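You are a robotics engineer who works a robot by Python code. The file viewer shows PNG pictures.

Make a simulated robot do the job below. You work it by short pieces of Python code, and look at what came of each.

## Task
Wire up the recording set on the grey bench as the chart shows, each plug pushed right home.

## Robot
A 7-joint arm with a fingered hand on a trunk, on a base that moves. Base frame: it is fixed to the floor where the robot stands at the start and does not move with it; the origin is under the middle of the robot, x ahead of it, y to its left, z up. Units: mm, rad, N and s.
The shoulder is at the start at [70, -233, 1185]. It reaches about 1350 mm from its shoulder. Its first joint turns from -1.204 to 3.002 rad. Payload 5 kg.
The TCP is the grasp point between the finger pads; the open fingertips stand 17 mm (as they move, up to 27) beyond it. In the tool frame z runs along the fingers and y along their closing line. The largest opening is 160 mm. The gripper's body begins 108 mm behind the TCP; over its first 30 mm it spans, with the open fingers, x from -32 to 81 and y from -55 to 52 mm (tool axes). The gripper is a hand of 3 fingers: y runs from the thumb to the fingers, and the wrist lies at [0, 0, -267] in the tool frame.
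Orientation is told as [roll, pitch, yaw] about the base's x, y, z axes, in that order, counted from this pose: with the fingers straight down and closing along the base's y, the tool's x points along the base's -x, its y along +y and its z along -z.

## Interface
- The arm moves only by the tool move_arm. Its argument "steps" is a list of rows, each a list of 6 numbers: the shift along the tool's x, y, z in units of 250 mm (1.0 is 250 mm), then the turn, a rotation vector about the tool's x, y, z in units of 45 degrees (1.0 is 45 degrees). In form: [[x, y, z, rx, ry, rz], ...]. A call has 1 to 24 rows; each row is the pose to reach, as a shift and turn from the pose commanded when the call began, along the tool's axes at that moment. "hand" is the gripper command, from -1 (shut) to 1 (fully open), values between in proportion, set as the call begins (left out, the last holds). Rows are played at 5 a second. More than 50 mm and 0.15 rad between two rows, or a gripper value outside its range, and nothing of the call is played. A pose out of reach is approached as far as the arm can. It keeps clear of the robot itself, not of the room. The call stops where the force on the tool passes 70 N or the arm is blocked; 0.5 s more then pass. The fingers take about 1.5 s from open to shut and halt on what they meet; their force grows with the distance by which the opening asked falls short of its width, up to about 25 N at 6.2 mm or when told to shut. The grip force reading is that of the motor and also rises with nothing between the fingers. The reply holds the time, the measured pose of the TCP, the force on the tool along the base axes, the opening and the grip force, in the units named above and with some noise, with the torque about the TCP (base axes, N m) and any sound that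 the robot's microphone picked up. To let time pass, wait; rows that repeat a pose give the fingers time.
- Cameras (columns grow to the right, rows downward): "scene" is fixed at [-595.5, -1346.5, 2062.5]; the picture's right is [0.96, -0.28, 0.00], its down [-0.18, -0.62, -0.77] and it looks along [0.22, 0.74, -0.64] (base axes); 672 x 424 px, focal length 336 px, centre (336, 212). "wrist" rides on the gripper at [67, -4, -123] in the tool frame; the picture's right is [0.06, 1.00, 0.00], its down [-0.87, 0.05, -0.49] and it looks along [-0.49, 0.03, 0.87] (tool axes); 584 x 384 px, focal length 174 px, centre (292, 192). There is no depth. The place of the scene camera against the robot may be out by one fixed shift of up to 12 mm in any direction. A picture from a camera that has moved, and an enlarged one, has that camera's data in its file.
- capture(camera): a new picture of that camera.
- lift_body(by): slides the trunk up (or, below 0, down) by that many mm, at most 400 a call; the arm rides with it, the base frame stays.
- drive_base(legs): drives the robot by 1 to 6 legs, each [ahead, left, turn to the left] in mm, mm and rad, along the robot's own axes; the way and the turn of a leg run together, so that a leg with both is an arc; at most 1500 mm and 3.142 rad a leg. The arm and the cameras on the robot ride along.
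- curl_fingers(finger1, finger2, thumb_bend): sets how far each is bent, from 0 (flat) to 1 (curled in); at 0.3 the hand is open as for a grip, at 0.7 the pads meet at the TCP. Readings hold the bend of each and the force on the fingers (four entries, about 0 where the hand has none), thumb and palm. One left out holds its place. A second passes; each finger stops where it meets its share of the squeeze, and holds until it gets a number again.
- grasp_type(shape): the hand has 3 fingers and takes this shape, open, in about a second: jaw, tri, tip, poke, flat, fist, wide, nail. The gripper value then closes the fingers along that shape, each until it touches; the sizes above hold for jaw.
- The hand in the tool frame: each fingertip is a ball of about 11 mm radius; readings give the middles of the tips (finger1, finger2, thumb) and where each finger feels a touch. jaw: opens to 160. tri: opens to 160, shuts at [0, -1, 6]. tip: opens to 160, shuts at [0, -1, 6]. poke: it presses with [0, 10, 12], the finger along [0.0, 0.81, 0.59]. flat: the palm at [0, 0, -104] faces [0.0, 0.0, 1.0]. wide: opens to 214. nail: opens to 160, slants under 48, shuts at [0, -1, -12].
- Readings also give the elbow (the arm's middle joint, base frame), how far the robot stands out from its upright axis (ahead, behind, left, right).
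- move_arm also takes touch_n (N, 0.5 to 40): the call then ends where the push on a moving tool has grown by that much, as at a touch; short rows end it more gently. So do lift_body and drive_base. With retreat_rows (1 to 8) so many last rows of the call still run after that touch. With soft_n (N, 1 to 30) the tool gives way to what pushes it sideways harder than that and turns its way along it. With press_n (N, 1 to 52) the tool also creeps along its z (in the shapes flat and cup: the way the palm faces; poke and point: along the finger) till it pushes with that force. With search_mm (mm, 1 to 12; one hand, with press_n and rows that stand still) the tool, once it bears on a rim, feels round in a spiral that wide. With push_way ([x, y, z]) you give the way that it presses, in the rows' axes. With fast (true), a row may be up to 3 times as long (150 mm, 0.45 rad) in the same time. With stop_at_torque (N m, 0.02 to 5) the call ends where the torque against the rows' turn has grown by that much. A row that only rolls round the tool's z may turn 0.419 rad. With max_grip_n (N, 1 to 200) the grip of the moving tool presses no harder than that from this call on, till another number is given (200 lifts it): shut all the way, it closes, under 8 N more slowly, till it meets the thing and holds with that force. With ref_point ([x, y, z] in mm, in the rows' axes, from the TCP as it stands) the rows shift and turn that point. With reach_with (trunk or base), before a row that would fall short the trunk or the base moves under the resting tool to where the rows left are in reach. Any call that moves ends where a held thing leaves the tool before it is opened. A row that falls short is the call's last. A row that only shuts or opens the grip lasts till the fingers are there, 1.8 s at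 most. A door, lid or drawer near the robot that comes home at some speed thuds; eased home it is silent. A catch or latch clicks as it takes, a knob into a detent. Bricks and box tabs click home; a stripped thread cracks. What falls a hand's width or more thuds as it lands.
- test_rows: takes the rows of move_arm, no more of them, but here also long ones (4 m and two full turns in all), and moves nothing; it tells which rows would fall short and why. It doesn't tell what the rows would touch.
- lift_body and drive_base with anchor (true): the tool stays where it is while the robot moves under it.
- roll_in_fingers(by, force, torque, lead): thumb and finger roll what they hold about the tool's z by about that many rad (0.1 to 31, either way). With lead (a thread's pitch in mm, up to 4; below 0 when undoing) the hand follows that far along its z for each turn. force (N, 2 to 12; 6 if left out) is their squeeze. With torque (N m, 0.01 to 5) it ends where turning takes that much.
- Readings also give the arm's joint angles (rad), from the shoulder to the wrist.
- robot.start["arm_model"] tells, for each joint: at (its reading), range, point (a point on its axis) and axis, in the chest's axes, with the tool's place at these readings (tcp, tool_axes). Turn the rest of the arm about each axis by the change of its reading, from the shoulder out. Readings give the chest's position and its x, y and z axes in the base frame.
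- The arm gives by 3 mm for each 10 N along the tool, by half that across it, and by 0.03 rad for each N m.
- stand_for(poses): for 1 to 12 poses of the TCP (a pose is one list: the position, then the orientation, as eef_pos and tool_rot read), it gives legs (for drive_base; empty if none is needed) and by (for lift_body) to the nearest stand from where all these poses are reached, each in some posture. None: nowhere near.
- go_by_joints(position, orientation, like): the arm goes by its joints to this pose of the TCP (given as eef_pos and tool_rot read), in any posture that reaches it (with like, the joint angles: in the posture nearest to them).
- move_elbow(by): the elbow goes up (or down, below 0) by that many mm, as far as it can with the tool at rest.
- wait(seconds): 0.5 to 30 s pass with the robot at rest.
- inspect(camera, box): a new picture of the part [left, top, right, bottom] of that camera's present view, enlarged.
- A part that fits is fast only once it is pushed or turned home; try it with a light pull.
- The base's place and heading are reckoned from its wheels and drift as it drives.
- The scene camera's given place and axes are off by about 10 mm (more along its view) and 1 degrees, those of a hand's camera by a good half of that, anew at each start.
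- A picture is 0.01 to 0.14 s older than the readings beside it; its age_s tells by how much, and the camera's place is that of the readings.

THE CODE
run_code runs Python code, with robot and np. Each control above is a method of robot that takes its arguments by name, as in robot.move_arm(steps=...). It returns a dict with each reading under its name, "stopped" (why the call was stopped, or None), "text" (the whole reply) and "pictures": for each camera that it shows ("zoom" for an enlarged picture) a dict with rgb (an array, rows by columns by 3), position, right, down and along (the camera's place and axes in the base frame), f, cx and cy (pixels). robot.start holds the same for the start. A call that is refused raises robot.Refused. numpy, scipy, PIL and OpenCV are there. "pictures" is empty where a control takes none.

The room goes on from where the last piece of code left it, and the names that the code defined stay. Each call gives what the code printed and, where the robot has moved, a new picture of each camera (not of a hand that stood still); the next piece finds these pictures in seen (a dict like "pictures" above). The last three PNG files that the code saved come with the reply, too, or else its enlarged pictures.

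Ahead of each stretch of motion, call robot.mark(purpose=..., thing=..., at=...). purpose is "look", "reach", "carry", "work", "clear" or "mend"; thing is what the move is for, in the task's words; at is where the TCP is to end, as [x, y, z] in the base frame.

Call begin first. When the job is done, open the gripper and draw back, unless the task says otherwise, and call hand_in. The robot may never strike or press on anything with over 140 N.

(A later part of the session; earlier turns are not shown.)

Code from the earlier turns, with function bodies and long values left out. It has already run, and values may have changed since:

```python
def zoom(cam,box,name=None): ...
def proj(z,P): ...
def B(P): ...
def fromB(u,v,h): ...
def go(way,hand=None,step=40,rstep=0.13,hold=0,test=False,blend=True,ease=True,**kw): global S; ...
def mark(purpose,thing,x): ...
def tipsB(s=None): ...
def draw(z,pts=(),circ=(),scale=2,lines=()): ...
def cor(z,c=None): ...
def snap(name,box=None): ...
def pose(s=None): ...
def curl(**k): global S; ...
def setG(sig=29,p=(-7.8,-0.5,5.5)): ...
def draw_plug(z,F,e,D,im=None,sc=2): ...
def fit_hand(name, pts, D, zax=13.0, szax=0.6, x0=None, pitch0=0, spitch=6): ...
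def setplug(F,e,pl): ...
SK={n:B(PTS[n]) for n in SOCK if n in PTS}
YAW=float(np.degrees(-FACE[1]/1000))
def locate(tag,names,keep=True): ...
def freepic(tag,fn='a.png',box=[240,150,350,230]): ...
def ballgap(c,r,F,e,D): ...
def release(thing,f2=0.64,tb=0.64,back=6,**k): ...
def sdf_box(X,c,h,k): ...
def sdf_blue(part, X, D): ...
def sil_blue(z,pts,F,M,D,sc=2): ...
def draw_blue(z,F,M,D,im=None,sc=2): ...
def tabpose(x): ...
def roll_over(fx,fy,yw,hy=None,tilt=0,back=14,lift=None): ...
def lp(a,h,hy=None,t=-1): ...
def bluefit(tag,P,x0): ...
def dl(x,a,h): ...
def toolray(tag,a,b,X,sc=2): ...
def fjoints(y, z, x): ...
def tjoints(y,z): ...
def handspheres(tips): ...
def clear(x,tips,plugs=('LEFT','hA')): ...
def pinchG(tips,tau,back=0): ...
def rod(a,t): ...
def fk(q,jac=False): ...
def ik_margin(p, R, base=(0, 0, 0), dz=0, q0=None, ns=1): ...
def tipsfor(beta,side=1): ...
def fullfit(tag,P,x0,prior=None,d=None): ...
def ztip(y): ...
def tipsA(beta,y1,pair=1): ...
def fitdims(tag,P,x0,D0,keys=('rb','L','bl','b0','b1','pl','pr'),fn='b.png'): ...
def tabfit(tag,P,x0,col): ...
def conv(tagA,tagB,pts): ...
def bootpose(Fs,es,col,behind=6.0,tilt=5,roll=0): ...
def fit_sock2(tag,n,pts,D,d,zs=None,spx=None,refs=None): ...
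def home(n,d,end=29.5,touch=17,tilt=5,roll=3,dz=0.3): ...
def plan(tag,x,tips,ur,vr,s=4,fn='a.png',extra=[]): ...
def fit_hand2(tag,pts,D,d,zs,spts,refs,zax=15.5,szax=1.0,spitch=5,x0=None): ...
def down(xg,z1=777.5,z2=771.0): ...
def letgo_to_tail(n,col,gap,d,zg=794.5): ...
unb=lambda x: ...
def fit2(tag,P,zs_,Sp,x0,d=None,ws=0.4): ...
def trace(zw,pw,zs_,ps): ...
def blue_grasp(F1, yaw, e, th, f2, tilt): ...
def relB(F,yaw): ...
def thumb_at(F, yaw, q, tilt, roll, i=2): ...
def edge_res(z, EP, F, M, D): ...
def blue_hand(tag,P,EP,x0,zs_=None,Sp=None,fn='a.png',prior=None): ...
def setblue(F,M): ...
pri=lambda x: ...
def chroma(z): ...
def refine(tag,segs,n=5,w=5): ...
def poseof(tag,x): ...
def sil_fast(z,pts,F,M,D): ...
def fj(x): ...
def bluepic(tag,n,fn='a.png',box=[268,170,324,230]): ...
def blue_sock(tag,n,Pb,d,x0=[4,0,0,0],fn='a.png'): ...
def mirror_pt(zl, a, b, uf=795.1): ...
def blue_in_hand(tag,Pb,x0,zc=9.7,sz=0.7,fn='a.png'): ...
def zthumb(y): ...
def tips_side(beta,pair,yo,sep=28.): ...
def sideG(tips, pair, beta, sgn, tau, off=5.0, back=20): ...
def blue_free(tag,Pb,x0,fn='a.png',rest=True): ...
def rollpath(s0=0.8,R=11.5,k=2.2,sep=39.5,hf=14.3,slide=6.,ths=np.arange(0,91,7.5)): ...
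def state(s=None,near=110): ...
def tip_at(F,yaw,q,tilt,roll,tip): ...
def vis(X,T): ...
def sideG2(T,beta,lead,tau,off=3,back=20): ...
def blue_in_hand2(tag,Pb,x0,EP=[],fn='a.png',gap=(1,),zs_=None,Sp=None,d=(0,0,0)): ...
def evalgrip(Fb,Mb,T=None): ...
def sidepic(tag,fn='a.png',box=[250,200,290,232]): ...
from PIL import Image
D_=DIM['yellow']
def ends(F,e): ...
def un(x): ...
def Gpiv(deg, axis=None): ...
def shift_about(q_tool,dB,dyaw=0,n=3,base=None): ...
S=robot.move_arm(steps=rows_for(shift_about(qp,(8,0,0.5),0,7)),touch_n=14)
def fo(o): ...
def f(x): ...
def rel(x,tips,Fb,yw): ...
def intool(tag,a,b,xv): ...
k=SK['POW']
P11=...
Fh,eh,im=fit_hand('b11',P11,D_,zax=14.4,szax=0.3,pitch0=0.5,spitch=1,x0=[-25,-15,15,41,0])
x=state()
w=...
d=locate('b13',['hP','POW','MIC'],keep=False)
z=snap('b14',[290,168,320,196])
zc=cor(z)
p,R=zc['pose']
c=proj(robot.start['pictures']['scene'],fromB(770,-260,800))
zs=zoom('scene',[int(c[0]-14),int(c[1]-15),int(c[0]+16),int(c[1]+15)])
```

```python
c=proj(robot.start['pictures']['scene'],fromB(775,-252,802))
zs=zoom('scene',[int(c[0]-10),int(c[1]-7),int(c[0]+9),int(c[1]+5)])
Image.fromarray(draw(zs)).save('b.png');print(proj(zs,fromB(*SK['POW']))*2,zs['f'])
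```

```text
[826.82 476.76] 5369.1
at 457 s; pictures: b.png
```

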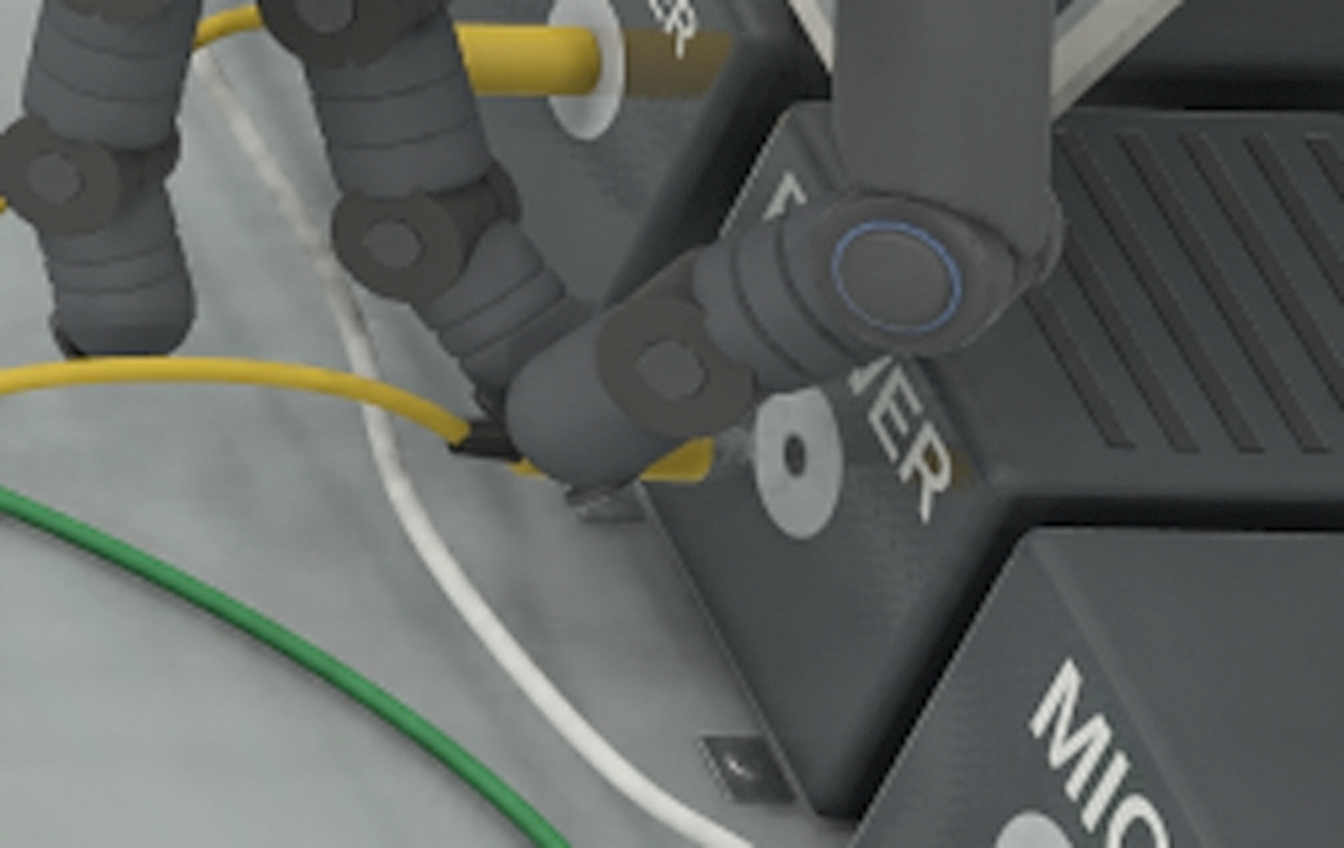

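```python
P14={'boot':[(632,227),(558,274),(472,329),(743,357),(690,411),(620,479),(545,561),(650,229)],'body':[(550,565),(561,594),(559,632)]}
Ps={'body':[(560,478),(650,480),(698,482),(712,462),(712,445),(520,474)],'boot':[(455,453),(490,460),(485,421)]}
Fh,eh,im,im2=fit_hand2('b14',P14,D_,d,zs,Ps,{'POW':(798,457)},zax=14.6,szax=0.5,spitch=2,x0=[-24,-16,14,44,0.7])
Image.fromarray(im2).save('b.png')
setplug(Fh,eh,9.0);print(state()+np.r_[d,0,0,0],k)
```

```text
scene offset spread [array([0., 0.])]
front [-23.48 -16.01  14.44] skew,pitch [44.22 -0.48] sd [0.5  0.29 0.5  0.94 0.96] tip [-29.93 -22.29  14.52] res [ 1.4  0.9  0.1  0.7  0.6 -0.3  0.5  0.1 -0.7  0.3  1.7  0.1  0.   1.2
  1.3  0.7 -1.  -0.9 -0.3 -1.4 -0.7 -0.2]
G tip [-29.93 -22.29  14.52] skew 44.21556753668115 pitch -0.4832183815375111
[ 788.48 -251.42  803.35   -1.85    1.43  -14.16] [ 796.4  -251.5   801.28]
at 457 s; pictures: b.png
```

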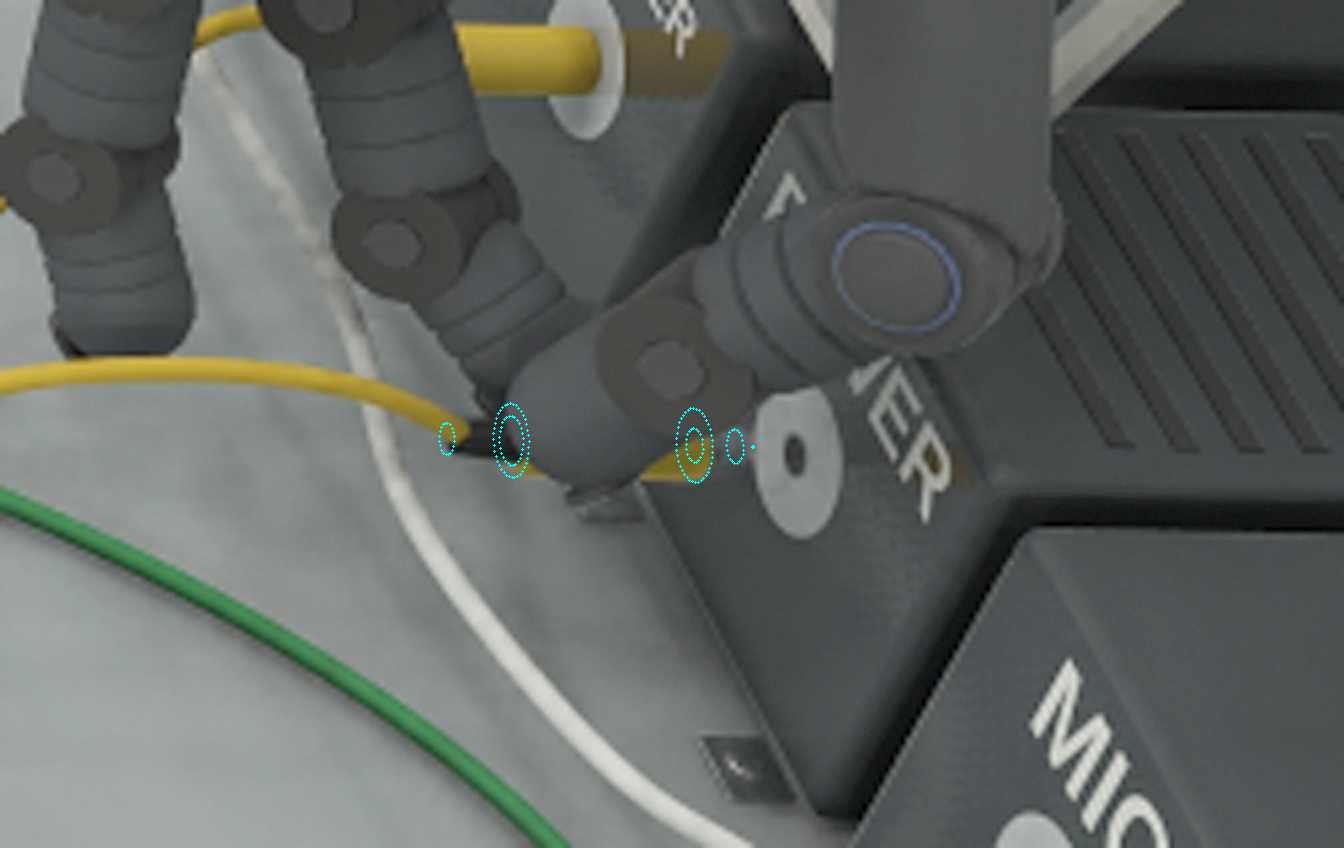

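```python
kk=k-d
go([[kk[0]-2.8,kk[1],kk[2],YAW-1.5,1.5,-14]],step=2.5,hold=1)
d=locate('b15',['hP','POW','MIC'],keep=False)
zs=zoom('scene',[int(c[0]-10),int(c[1]-7),int(c[0]+9),int(c[1]+5)]);zs2=dict(zs,cx=zs['cx']-14.4,cy=zs['cy']-9.9);p,R=pose()
Image.fromarray(draw_plug(zs2,p+R@Fh+fromB(*d),R@eh,D_)).save('b.png')
```

```text
t 458.3 | state [ 791.66 -249.8   800.05   -1.44    1.34  -14.08] | F [ 0.22  0.28 -0.5 ] T [-0.    0.01  0.04] | ff [0.0, 10.2, 0.1, 0.1, 9.5, 0.0] tips [[14.8, 60.1, 6.9], [-15.4, 8.2, 5.1], [0.1, -7.0, 2.5]] bend [0.45, 0.71, 0.72]
   > touch: [-, [-9.5, 4.5, 15.3], [-4.2, -2.0, 9.6]]
   hP offset v,z [ 1.82 -2.15] cover 0.72
   POW offset v,z [5.01 4.47] cover 0.36
   MIC offset v,z [ 0.  -2.8] cover 0.83
pose correction [ 0.37 -1.81  0.27] res(sig) [  0.83   3.82  -1.02 -11.05  -0.8    4.02] => ref [ 792.03 -251.61  800.32]
at 458 s; pictures: scene, wrist, b.png
```

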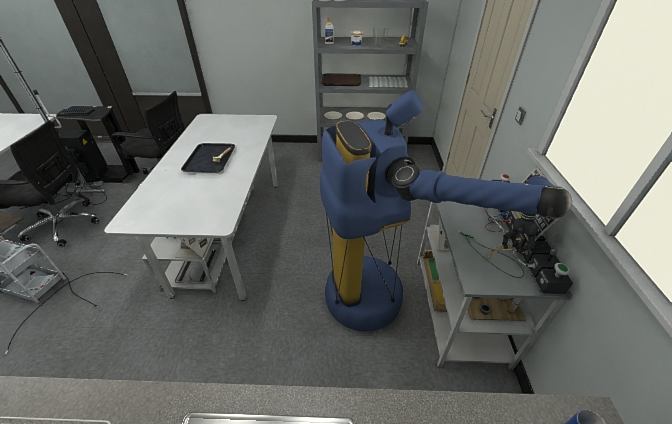

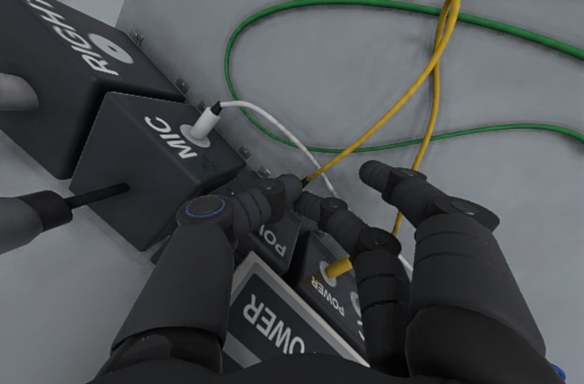

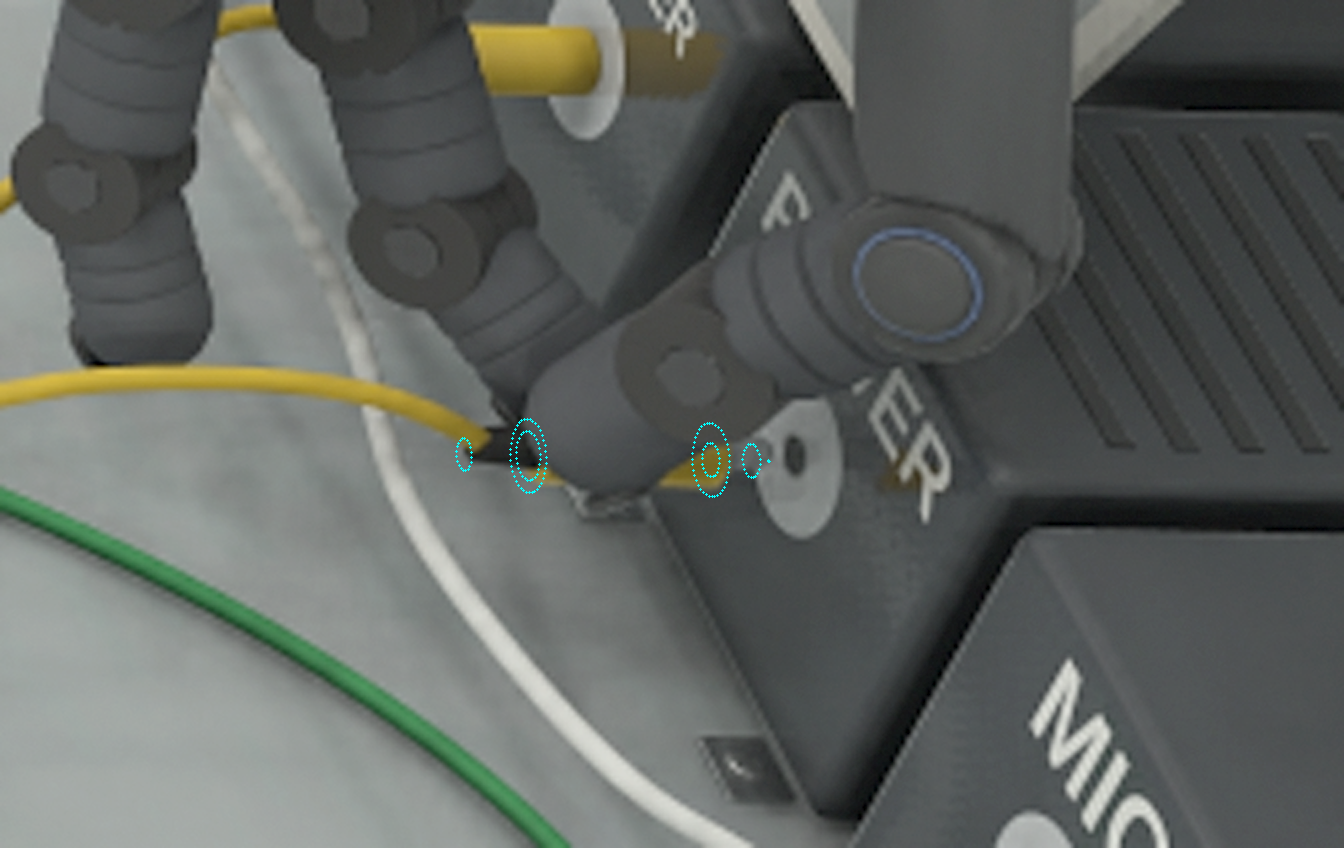

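```python
d=locate('b16',['hP','MIC'],keep=False)
mark('work','yellow plug',[k[0]+3.5,k[1],k[2],YAW,0,-14])
x=state();kk=k-d;print(kk,x)
dv_=np.clip(kk[1]-x[1],-0.7,0.7);dz_=np.clip(kk[2]-x[2],-0.5,0.5);print(dv_,dz_)
go([[kk[0]-1.5,x[1]+dv_,x[2]+dz_,YAW-1.5,1.3,-14],[kk[0]+6,x[1]+dv_,x[2]+dz_,YAW-1.5,1.3,-14]],step=1,ease=False,blend=False,touch_n=5.5)
d=locate('b17',['hP','MIC'],keep=False)
zs=zoom('scene',[int(c[0]-10),int(c[1]-7),int(c[0]+9),int(c[1]+5)]);zs2=dict(zs,cx=zs['cx']-14.4,cy=zs['cy']-9.9);p,R=pose()
Image.fromarray(draw_plug(zs2,p+R@Fh+fromB(*d),R@eh,D_)).save('b.png')
z=snap('b18',[290,168,320,196]);zc=cor(z);p,R=zc['pose'];Image.fromarray(draw_plug(zc,p+R@Fh,R@eh,D_)).save('a.png')
```

```text
hP offset v,z [ 1.83 -2.16] cover 0.72
   MIC offset v,z [ 0.01 -2.8 ] cover 0.83
pose correction [ 0.88 -0.84  0.91] res(sig) [ 0.18 -0.22 -0.83  0.31] => ref [ 792.54 -250.64  800.96]
[ 795.52 -250.66  800.37] [ 791.66 -249.8   800.05   -1.44    1.34  -14.08]
-0.7 0.31842811054775666
t 460.9 | state [ 799.91 -252.05  802.48   -1.35    1.4   -14.23] | F [-1.46 -0.38  0.3 ] T [ 0.02  0.02 -0.04] | ff [0.0, 9.7, 0.0, 0.0, 11.3, 0.0] tips [[14.8, 60.1, 6.9], [-14.5, 7.2, 4.1], [-0.5, -8.7, 2.2]] bend [0.45, 0.72, 0.7]
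   > touch: [-, [-8.8, 4.2, 14.4], [-5.0, -5.8, 10.5]]
   > stopped in row 10: the force on the tool changed by as much as was asked; the commanded pose now lies on the row's line, as far along as the tool got
   hP offset v,z [-0.05  1.12] cover 0.86
   MIC offset v,z [0.01 1.27] cover 0.83
pose correction [-0.1   0.05 -0.95] res(sig) [-0.27 -0.26  0.39  0.08] => ref [ 799.8  -251.99  801.53]
at 461 s; pictures: scene, wrist, b.png, a.png
```

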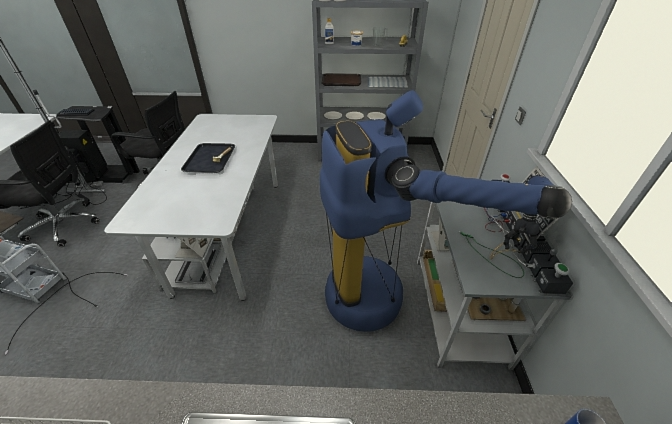

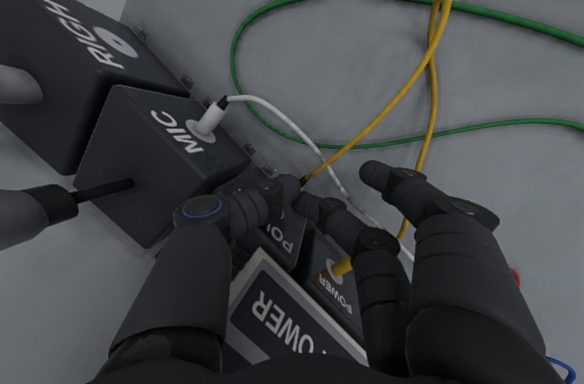

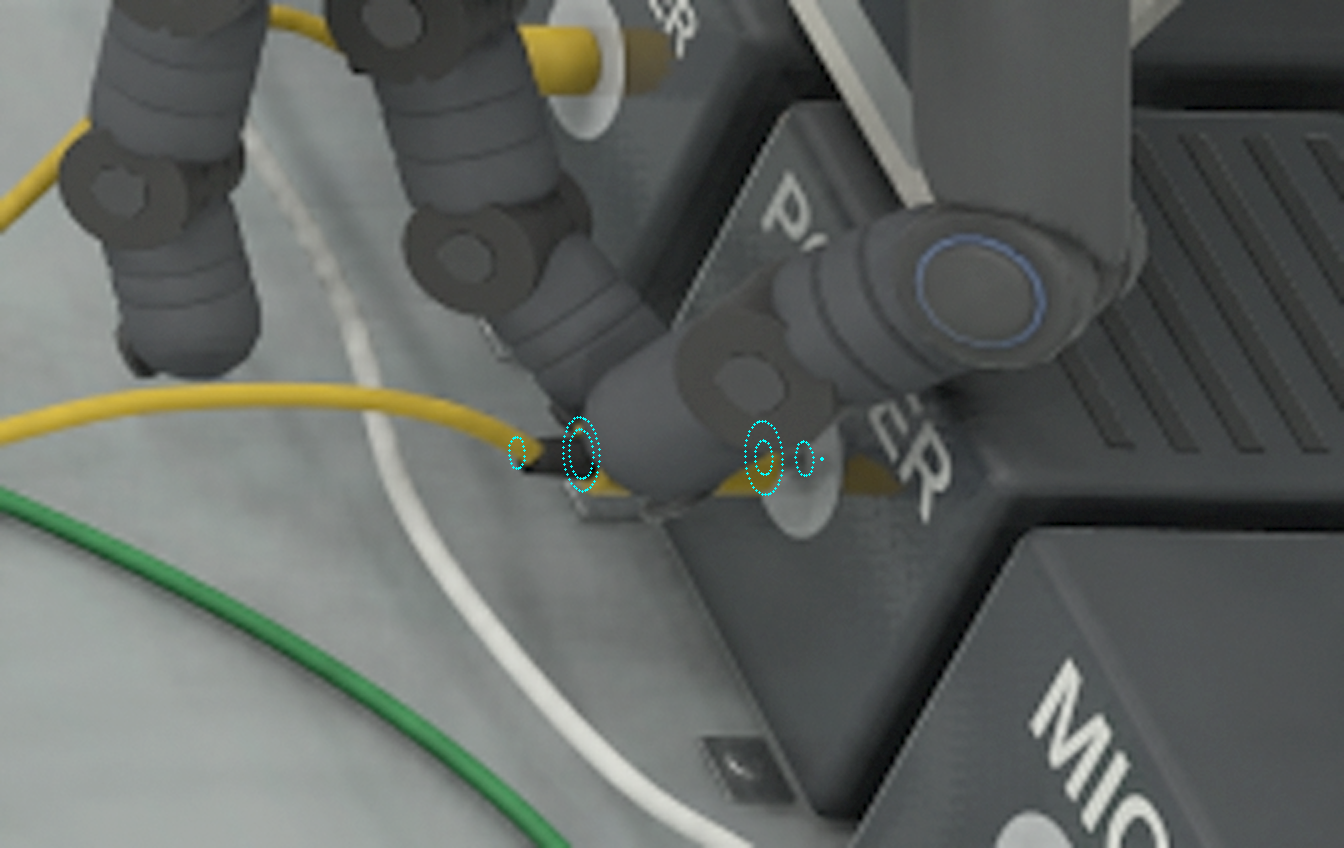

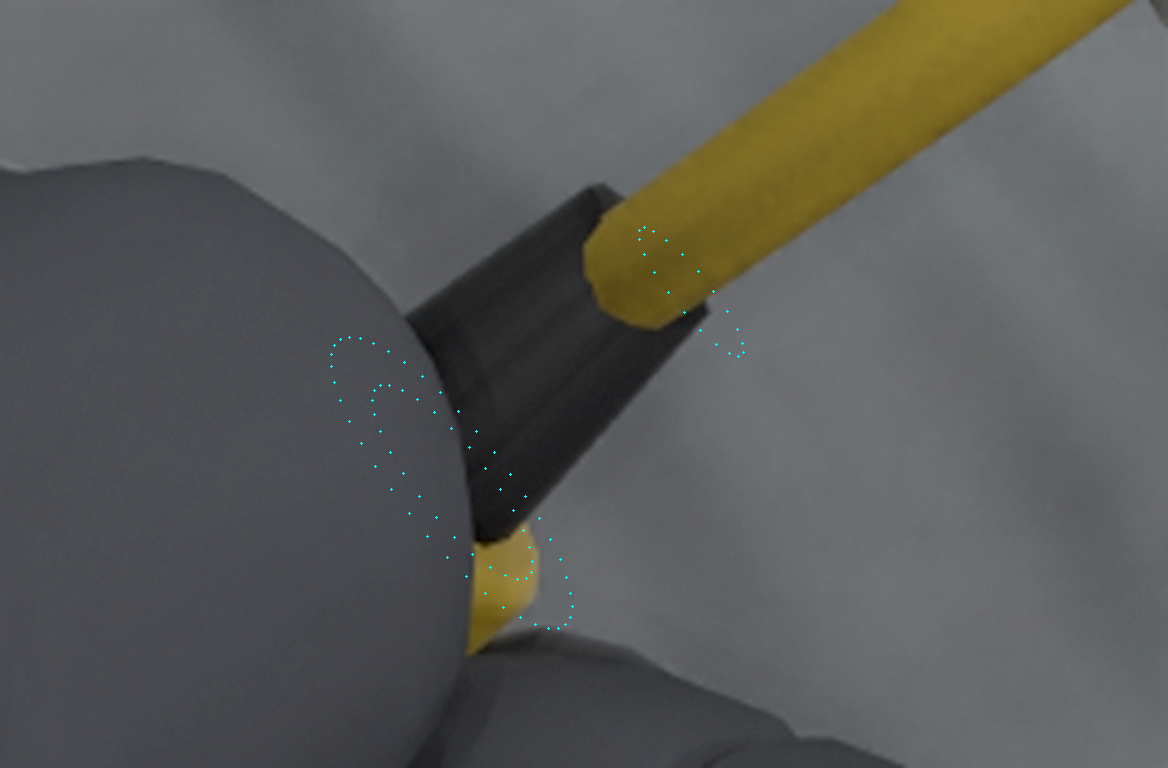

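```python
P18b={'boot':[(596,184),(510,243),(420,307),(708,313),(650,378),(590,445),(527,517),(612,187)],'body':[(528,524),(538,560),(535,595),(505,625),(475,650)]}
Fs,es,im=fit_sock2('b18','POW',P18b,D_,d,zs=zs,spx=(526,457),refs={'POW':(800,457)});Image.fromarray(im).save('a.png')
Image.fromarray(draw_plug(zs2,Fs,es,D_)).save('b.png')
F3,e3,im=fit_hand('b18',P18b,D_,zax=14.8,szax=0.5,pitch0=0,spitch=3,x0=[-25,-15,15,41,0]);p,R=pose();print(B(p+R@(F3+9*e3))+d)
```

```text
gap,yaw,pitch [ 5.84  1.89 -0.49] res [ 0.8  0.6  0.2  0.9  0.6  0.2  0.   0.6 -0.5 -0.4  0.3  0.3  0.1 -0.
 -0.9 -0.4]
front [-23.52 -15.97  14.17] skew,pitch [41.69  1.2 ] sd [0.39 0.23 0.53 0.58 0.74] tip [-30.24 -21.95  13.98] res [ 0.13  0.12  0.06  0.13  0.08  0.02 -0.    0.01 -0.03 -0.07  0.03  0.06
  0.04]
finger2 behind front 21.926105695748486 thumb 21.767557167493063 axis dist [np.float64(15.448004593686962), np.float64(15.879020826096582)]
[ 799.78 -251.42  801.93]
at 461 s; pictures: a.png, b.png
```

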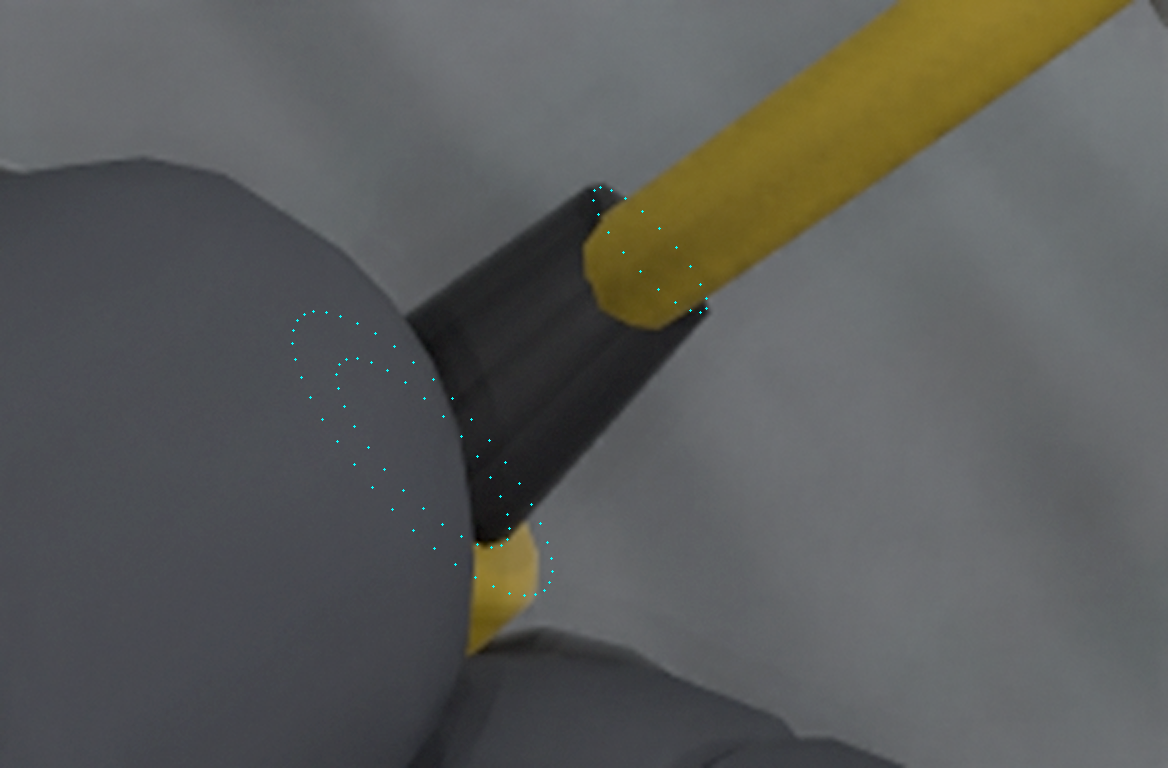

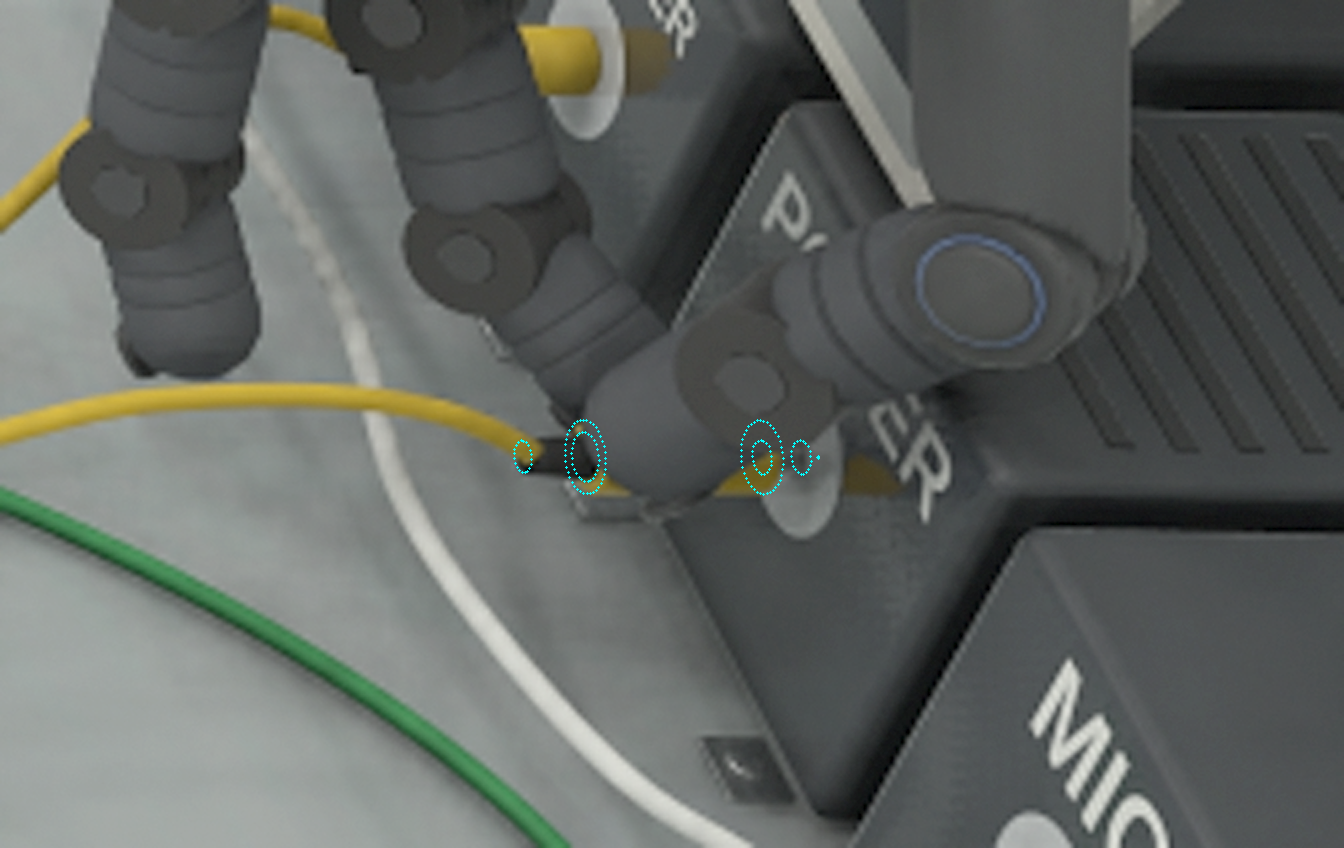

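```python
curl(finger2=0.65)
setG(33,(-7.5,-1.0,5.0));x=state();print(x,tipsB())
go([[x[0]-1,x[1]-2,x[2]+4,x[3],x[4]+1,x[5]],[760,k[1]-1.5,816,2,6,-2]],step=5,rstep=0.07)
curl(thumb_bend=0.665)
d=locate('b19',['hP','POW','MIC'],keep=False)
z=snap('b20',[250,165,335,228]);zc=cor(z);zc['position']=zc['position']+fromB(*d);Image.fromarray(draw_plug(zc,Fs,es,D_)).save('a.png')
zs=zoom('scene',[int(c[0]-10),int(c[1]-7),int(c[0]+9),int(c[1]+5)]);zs2=dict(zs,cx=zs['cx']-13.4,cy=zs['cy']-9.9)
Image.fromarray(draw_plug(zs2,Fs,es,D_)).save('b.png')
```

```text
t 462.1 | state [ 799.25 -250.67  800.18   -0.86    1.37  -14.12] | F [-2.37  1.11  0.8 ] T [ 0.   -0.04 -0.01] | ff [0.1, 0.0, 0.0, 0.0, 1.6, 0.1] tips [[14.8, 60.1, 6.9], [-14.9, 18.8, 6.3], [0.0, -12.3, 1.4]] bend [0.45, 0.66, 0.68]
   > mean force: [-0.81, -0.37, 0.3]
   > touch: [-, -, [-9.0, -40.5, -20.8]]
[ 768.06 -248.5   808.53   10.71   -0.98  -14.21] [[ 709.97 -221.16  797.95]
 [ 759.88 -229.99  802.28]
 [ 770.27 -260.56  815.35]]
t 463.7 | state [ 760.46 -252.96  816.      1.87    6.16   -1.6 ] | F [-0.22  0.98  0.  ] T [-0.01  0.03  0.02] | ff [0.1, 0.1, 0.0, 0.0, 0.1, 0.1] tips [[14.8, 60.1, 6.9], [-15.3, 19.7, 6.4], [0.2, -0.2, -0.6]] bend [0.45, 0.65, 0.73]
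t 464.6 | state [ 760.57 -253.24  815.92    1.86    6.15   -1.55] | F [ 0.31 -0.95  0.  ] T [ 0.01 -0.03 -0.03] | ff [0.0, 0.1, 0.1, 0.0, 0.1, 0.0] tips [[14.8, 60.1, 6.9], [-15.3, 19.7, 6.4], [0.3, -20.6, 5.2]] bend [0.45, 0.65, 0.67]
   > mean force: [-0.09, -0.1, -0.03]
   hP offset v,z [ 0.15 -0.75] cover 0.86
   POW offset v,z [ 0.22 -1.08] cover 0.44
   MIC offset v,z [-0.07 -1.2 ] cover 0.86
pose correction [ 0.26 -0.07  0.64] res(sig) [ 0.4  -0.19 -0.12  0.1  -0.37  0.31] => ref [ 760.82 -253.31  816.56]
at 465 s; pictures: scene, wrist, a.png, b.png
```

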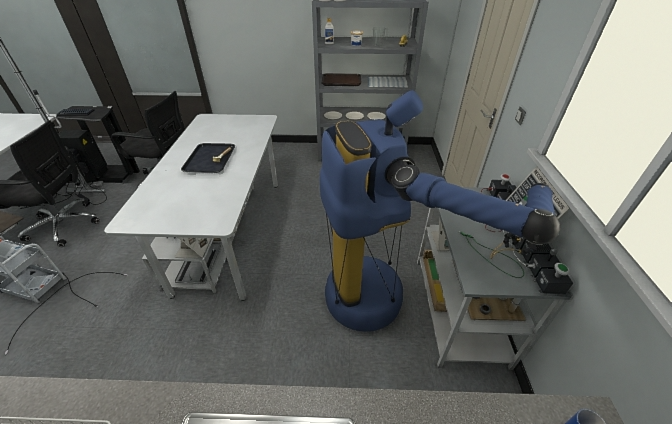

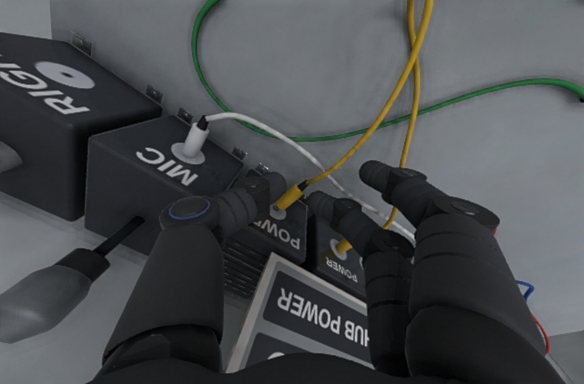

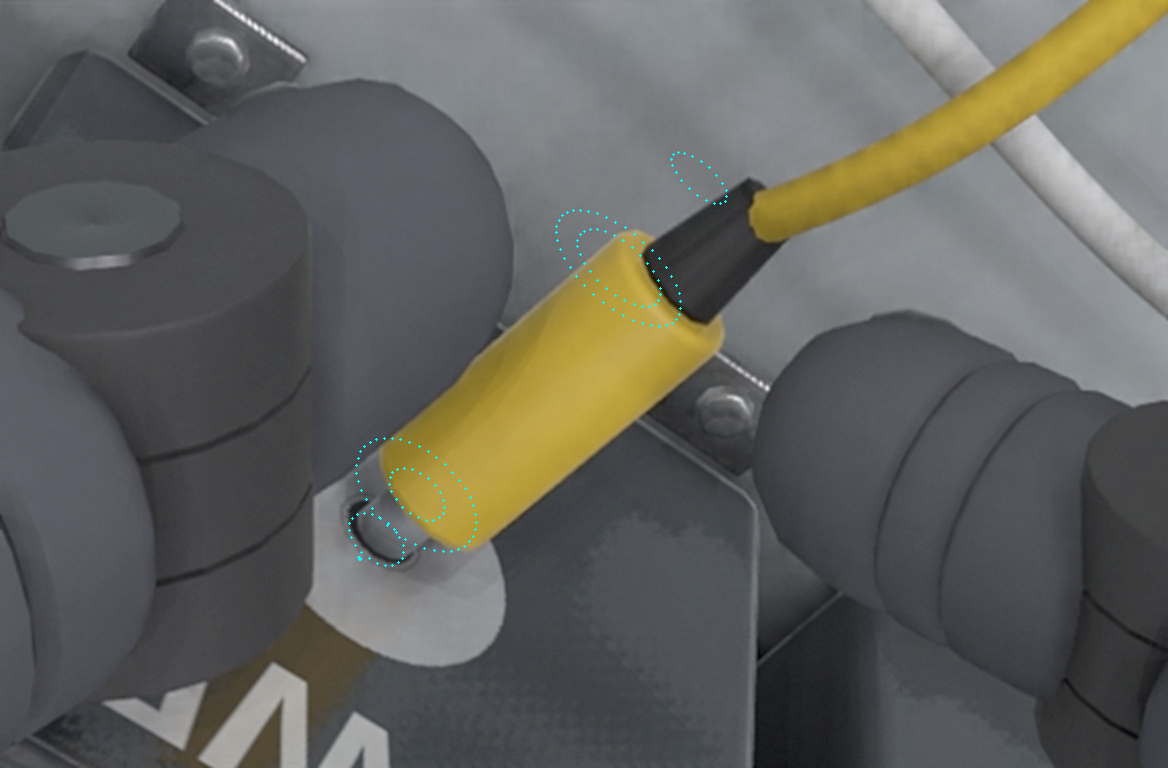

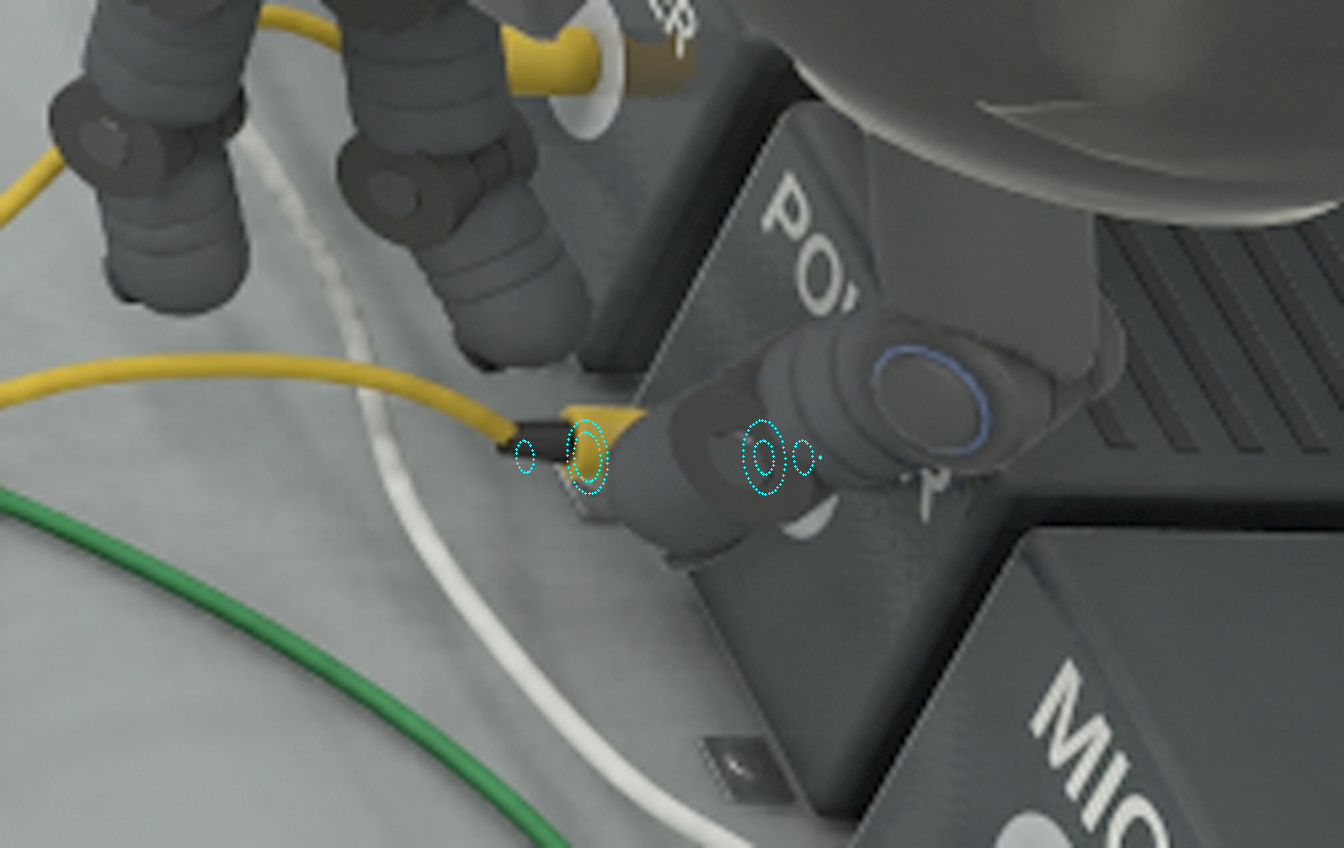

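```python
P20={'body':[(383,447),(440,395),(530,315),(618,237),(640,230),(723,325),(718,352),(640,415),(550,485),(480,546),(450,547),(388,487)],'boot':[(750,179),(705,208),(660,238),(782,243),(750,278),(715,314)]}
Fs,es,im=fit_sock2('b20','POW',P20,D_,d,zs=zs,spx=(503,438),refs={'POW':(800,457)});Image.fromarray(im).save('a.png')
xb=np.array(bootpose(Fs,es,'yellow',behind=5.8,tilt=6));print(xb);xb[:3]-=d*0.6;xb[2]-=0.7;xb[1]-=1.0;xb[3]=-2
mark('reach','yellow plug',xb)
go([[xb[0]+1,xb[1]-0.5,810,-1,6,0],[xb[0],xb[1],xb[2]+3,-2,6,0],xb],step=5,rstep=0.06,hold=1)
d=locate('b21',['hP','POW','MIC'],keep=False)
z=snap('b22',[255,170,340,228]);zc=cor(z);zc['position']=zc['position']+fromB(*d);Image.fromarray(draw_plug(zc,Fs,es,D_)).save('b.png');print(tipsB()+d)
```

```text
gap,yaw,pitch [ 6.43 -6.52  2.93] res [-0.2 -1.7 -0.9 -0.3  1.2  0.4  1.   0.7 -0.6  1.2  0.6  0.2  0.7  0.3
 -0.3 -0.3 -0.3 -1.2  0.3 -1.2 -0.1]
[ 756.06 -247.09  799.2     0.29    6.      0.  ]
t 466.1 | state [ 756.2  -247.32  797.52   -1.79    5.79   -0.22] | F [-1.33  0.19  0.4 ] T [ 0.01 -0.03 -0.01] | ff [0.0, 0.1, 0.0, 0.1, 0.1, 0.1] tips [[14.8, 60.1, 6.9], [-15.3, 19.7, 6.4], [0.3, -20.6, 5.2]] bend [0.45, 0.65, 0.67]
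   hP offset v,z [ 0.49 -0.86] cover 0.78
   POW offset v,z [ 0.31 -0.86] cover 0.53
   MIC offset v,z [-0.39 -0.81] cover 0.83
pose correction [0.51 0.07 0.26] res(sig) [ 0.06  0.19 -0.47 -0.11  0.16  0.15] => ref [ 756.71 -247.25  797.78]
[[ 706.44 -206.58  790.49]
 [ 752.83 -225.51  795.83]
 [ 760.2  -268.05  798.08]]
at 466 s; pictures: scene, wrist, a.png, b.png
```

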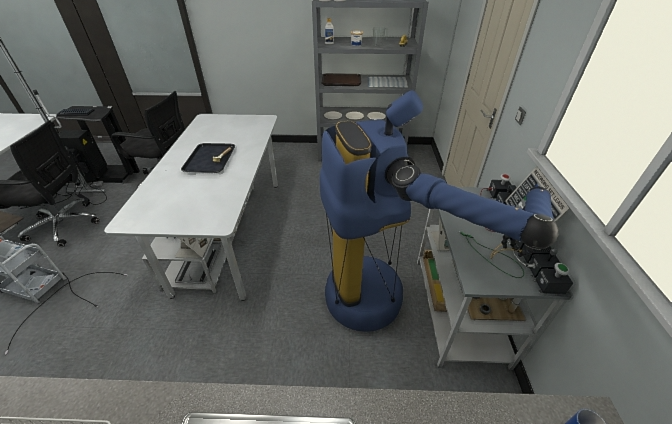

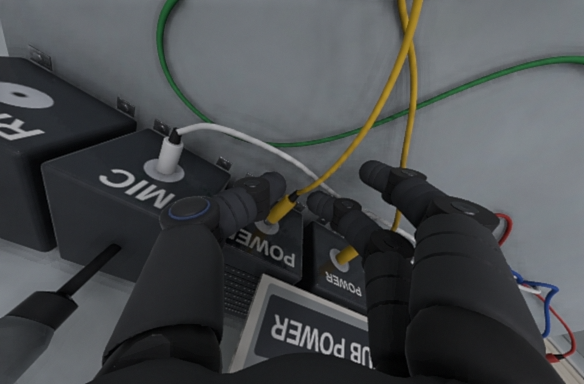

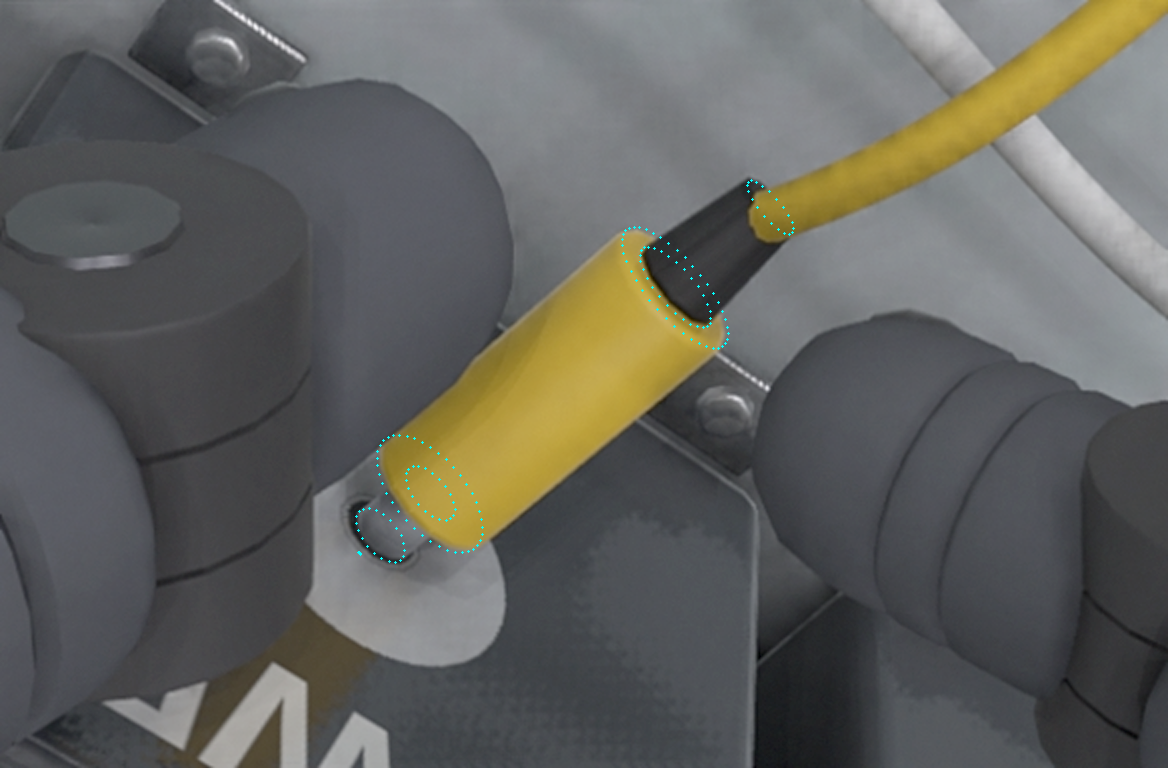

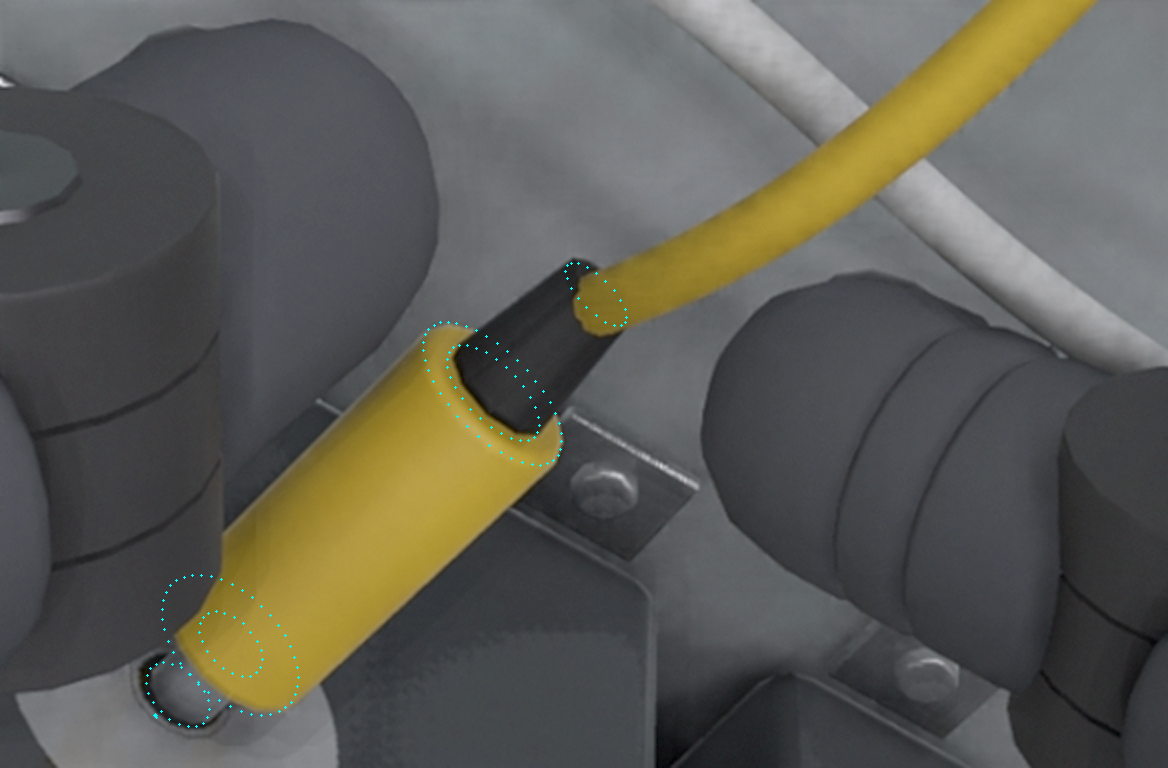

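```python
mark('work','yellow plug',[k[0]-32,k[1],799,YAW,6,0])
curl(finger2=0.73,thumb_bend=0.725)
z=snap('b23',[255,170,340,228]);zc=cor(z);zc['position']=zc['position']+fromB(*d);Image.fromarray(draw_plug(zc,Fs,es,D_)).save('b.png');print(tipsB()+d)
```

```text
t 467.4 | state [ 755.96 -247.74  796.86   -1.59    5.73   -0.2 ] | F [-4.14  2.32 -0.5 ] T [-0.02  0.02  0.09] | ff [0.0, 6.9, 0.0, 0.0, 1.4, 0.0] tips [[14.8, 60.1, 6.9], [-15.6, 5.3, 2.4], [0.1, -6.8, 1.4]] bend [0.45, 0.72, 0.72]
   > mean force: [-0.98, 0.71, 0.34]
   > touch: [-, [-14.7, 0.5, 2.1], [-5.3, -2.2, 2.3]]
[[ 706.05 -207.17  789.9 ]
 [ 759.82 -238.04  800.01]
 [ 752.66 -256.55  800.41]]
at 468 s; pictures: scene, wrist, b.png
```

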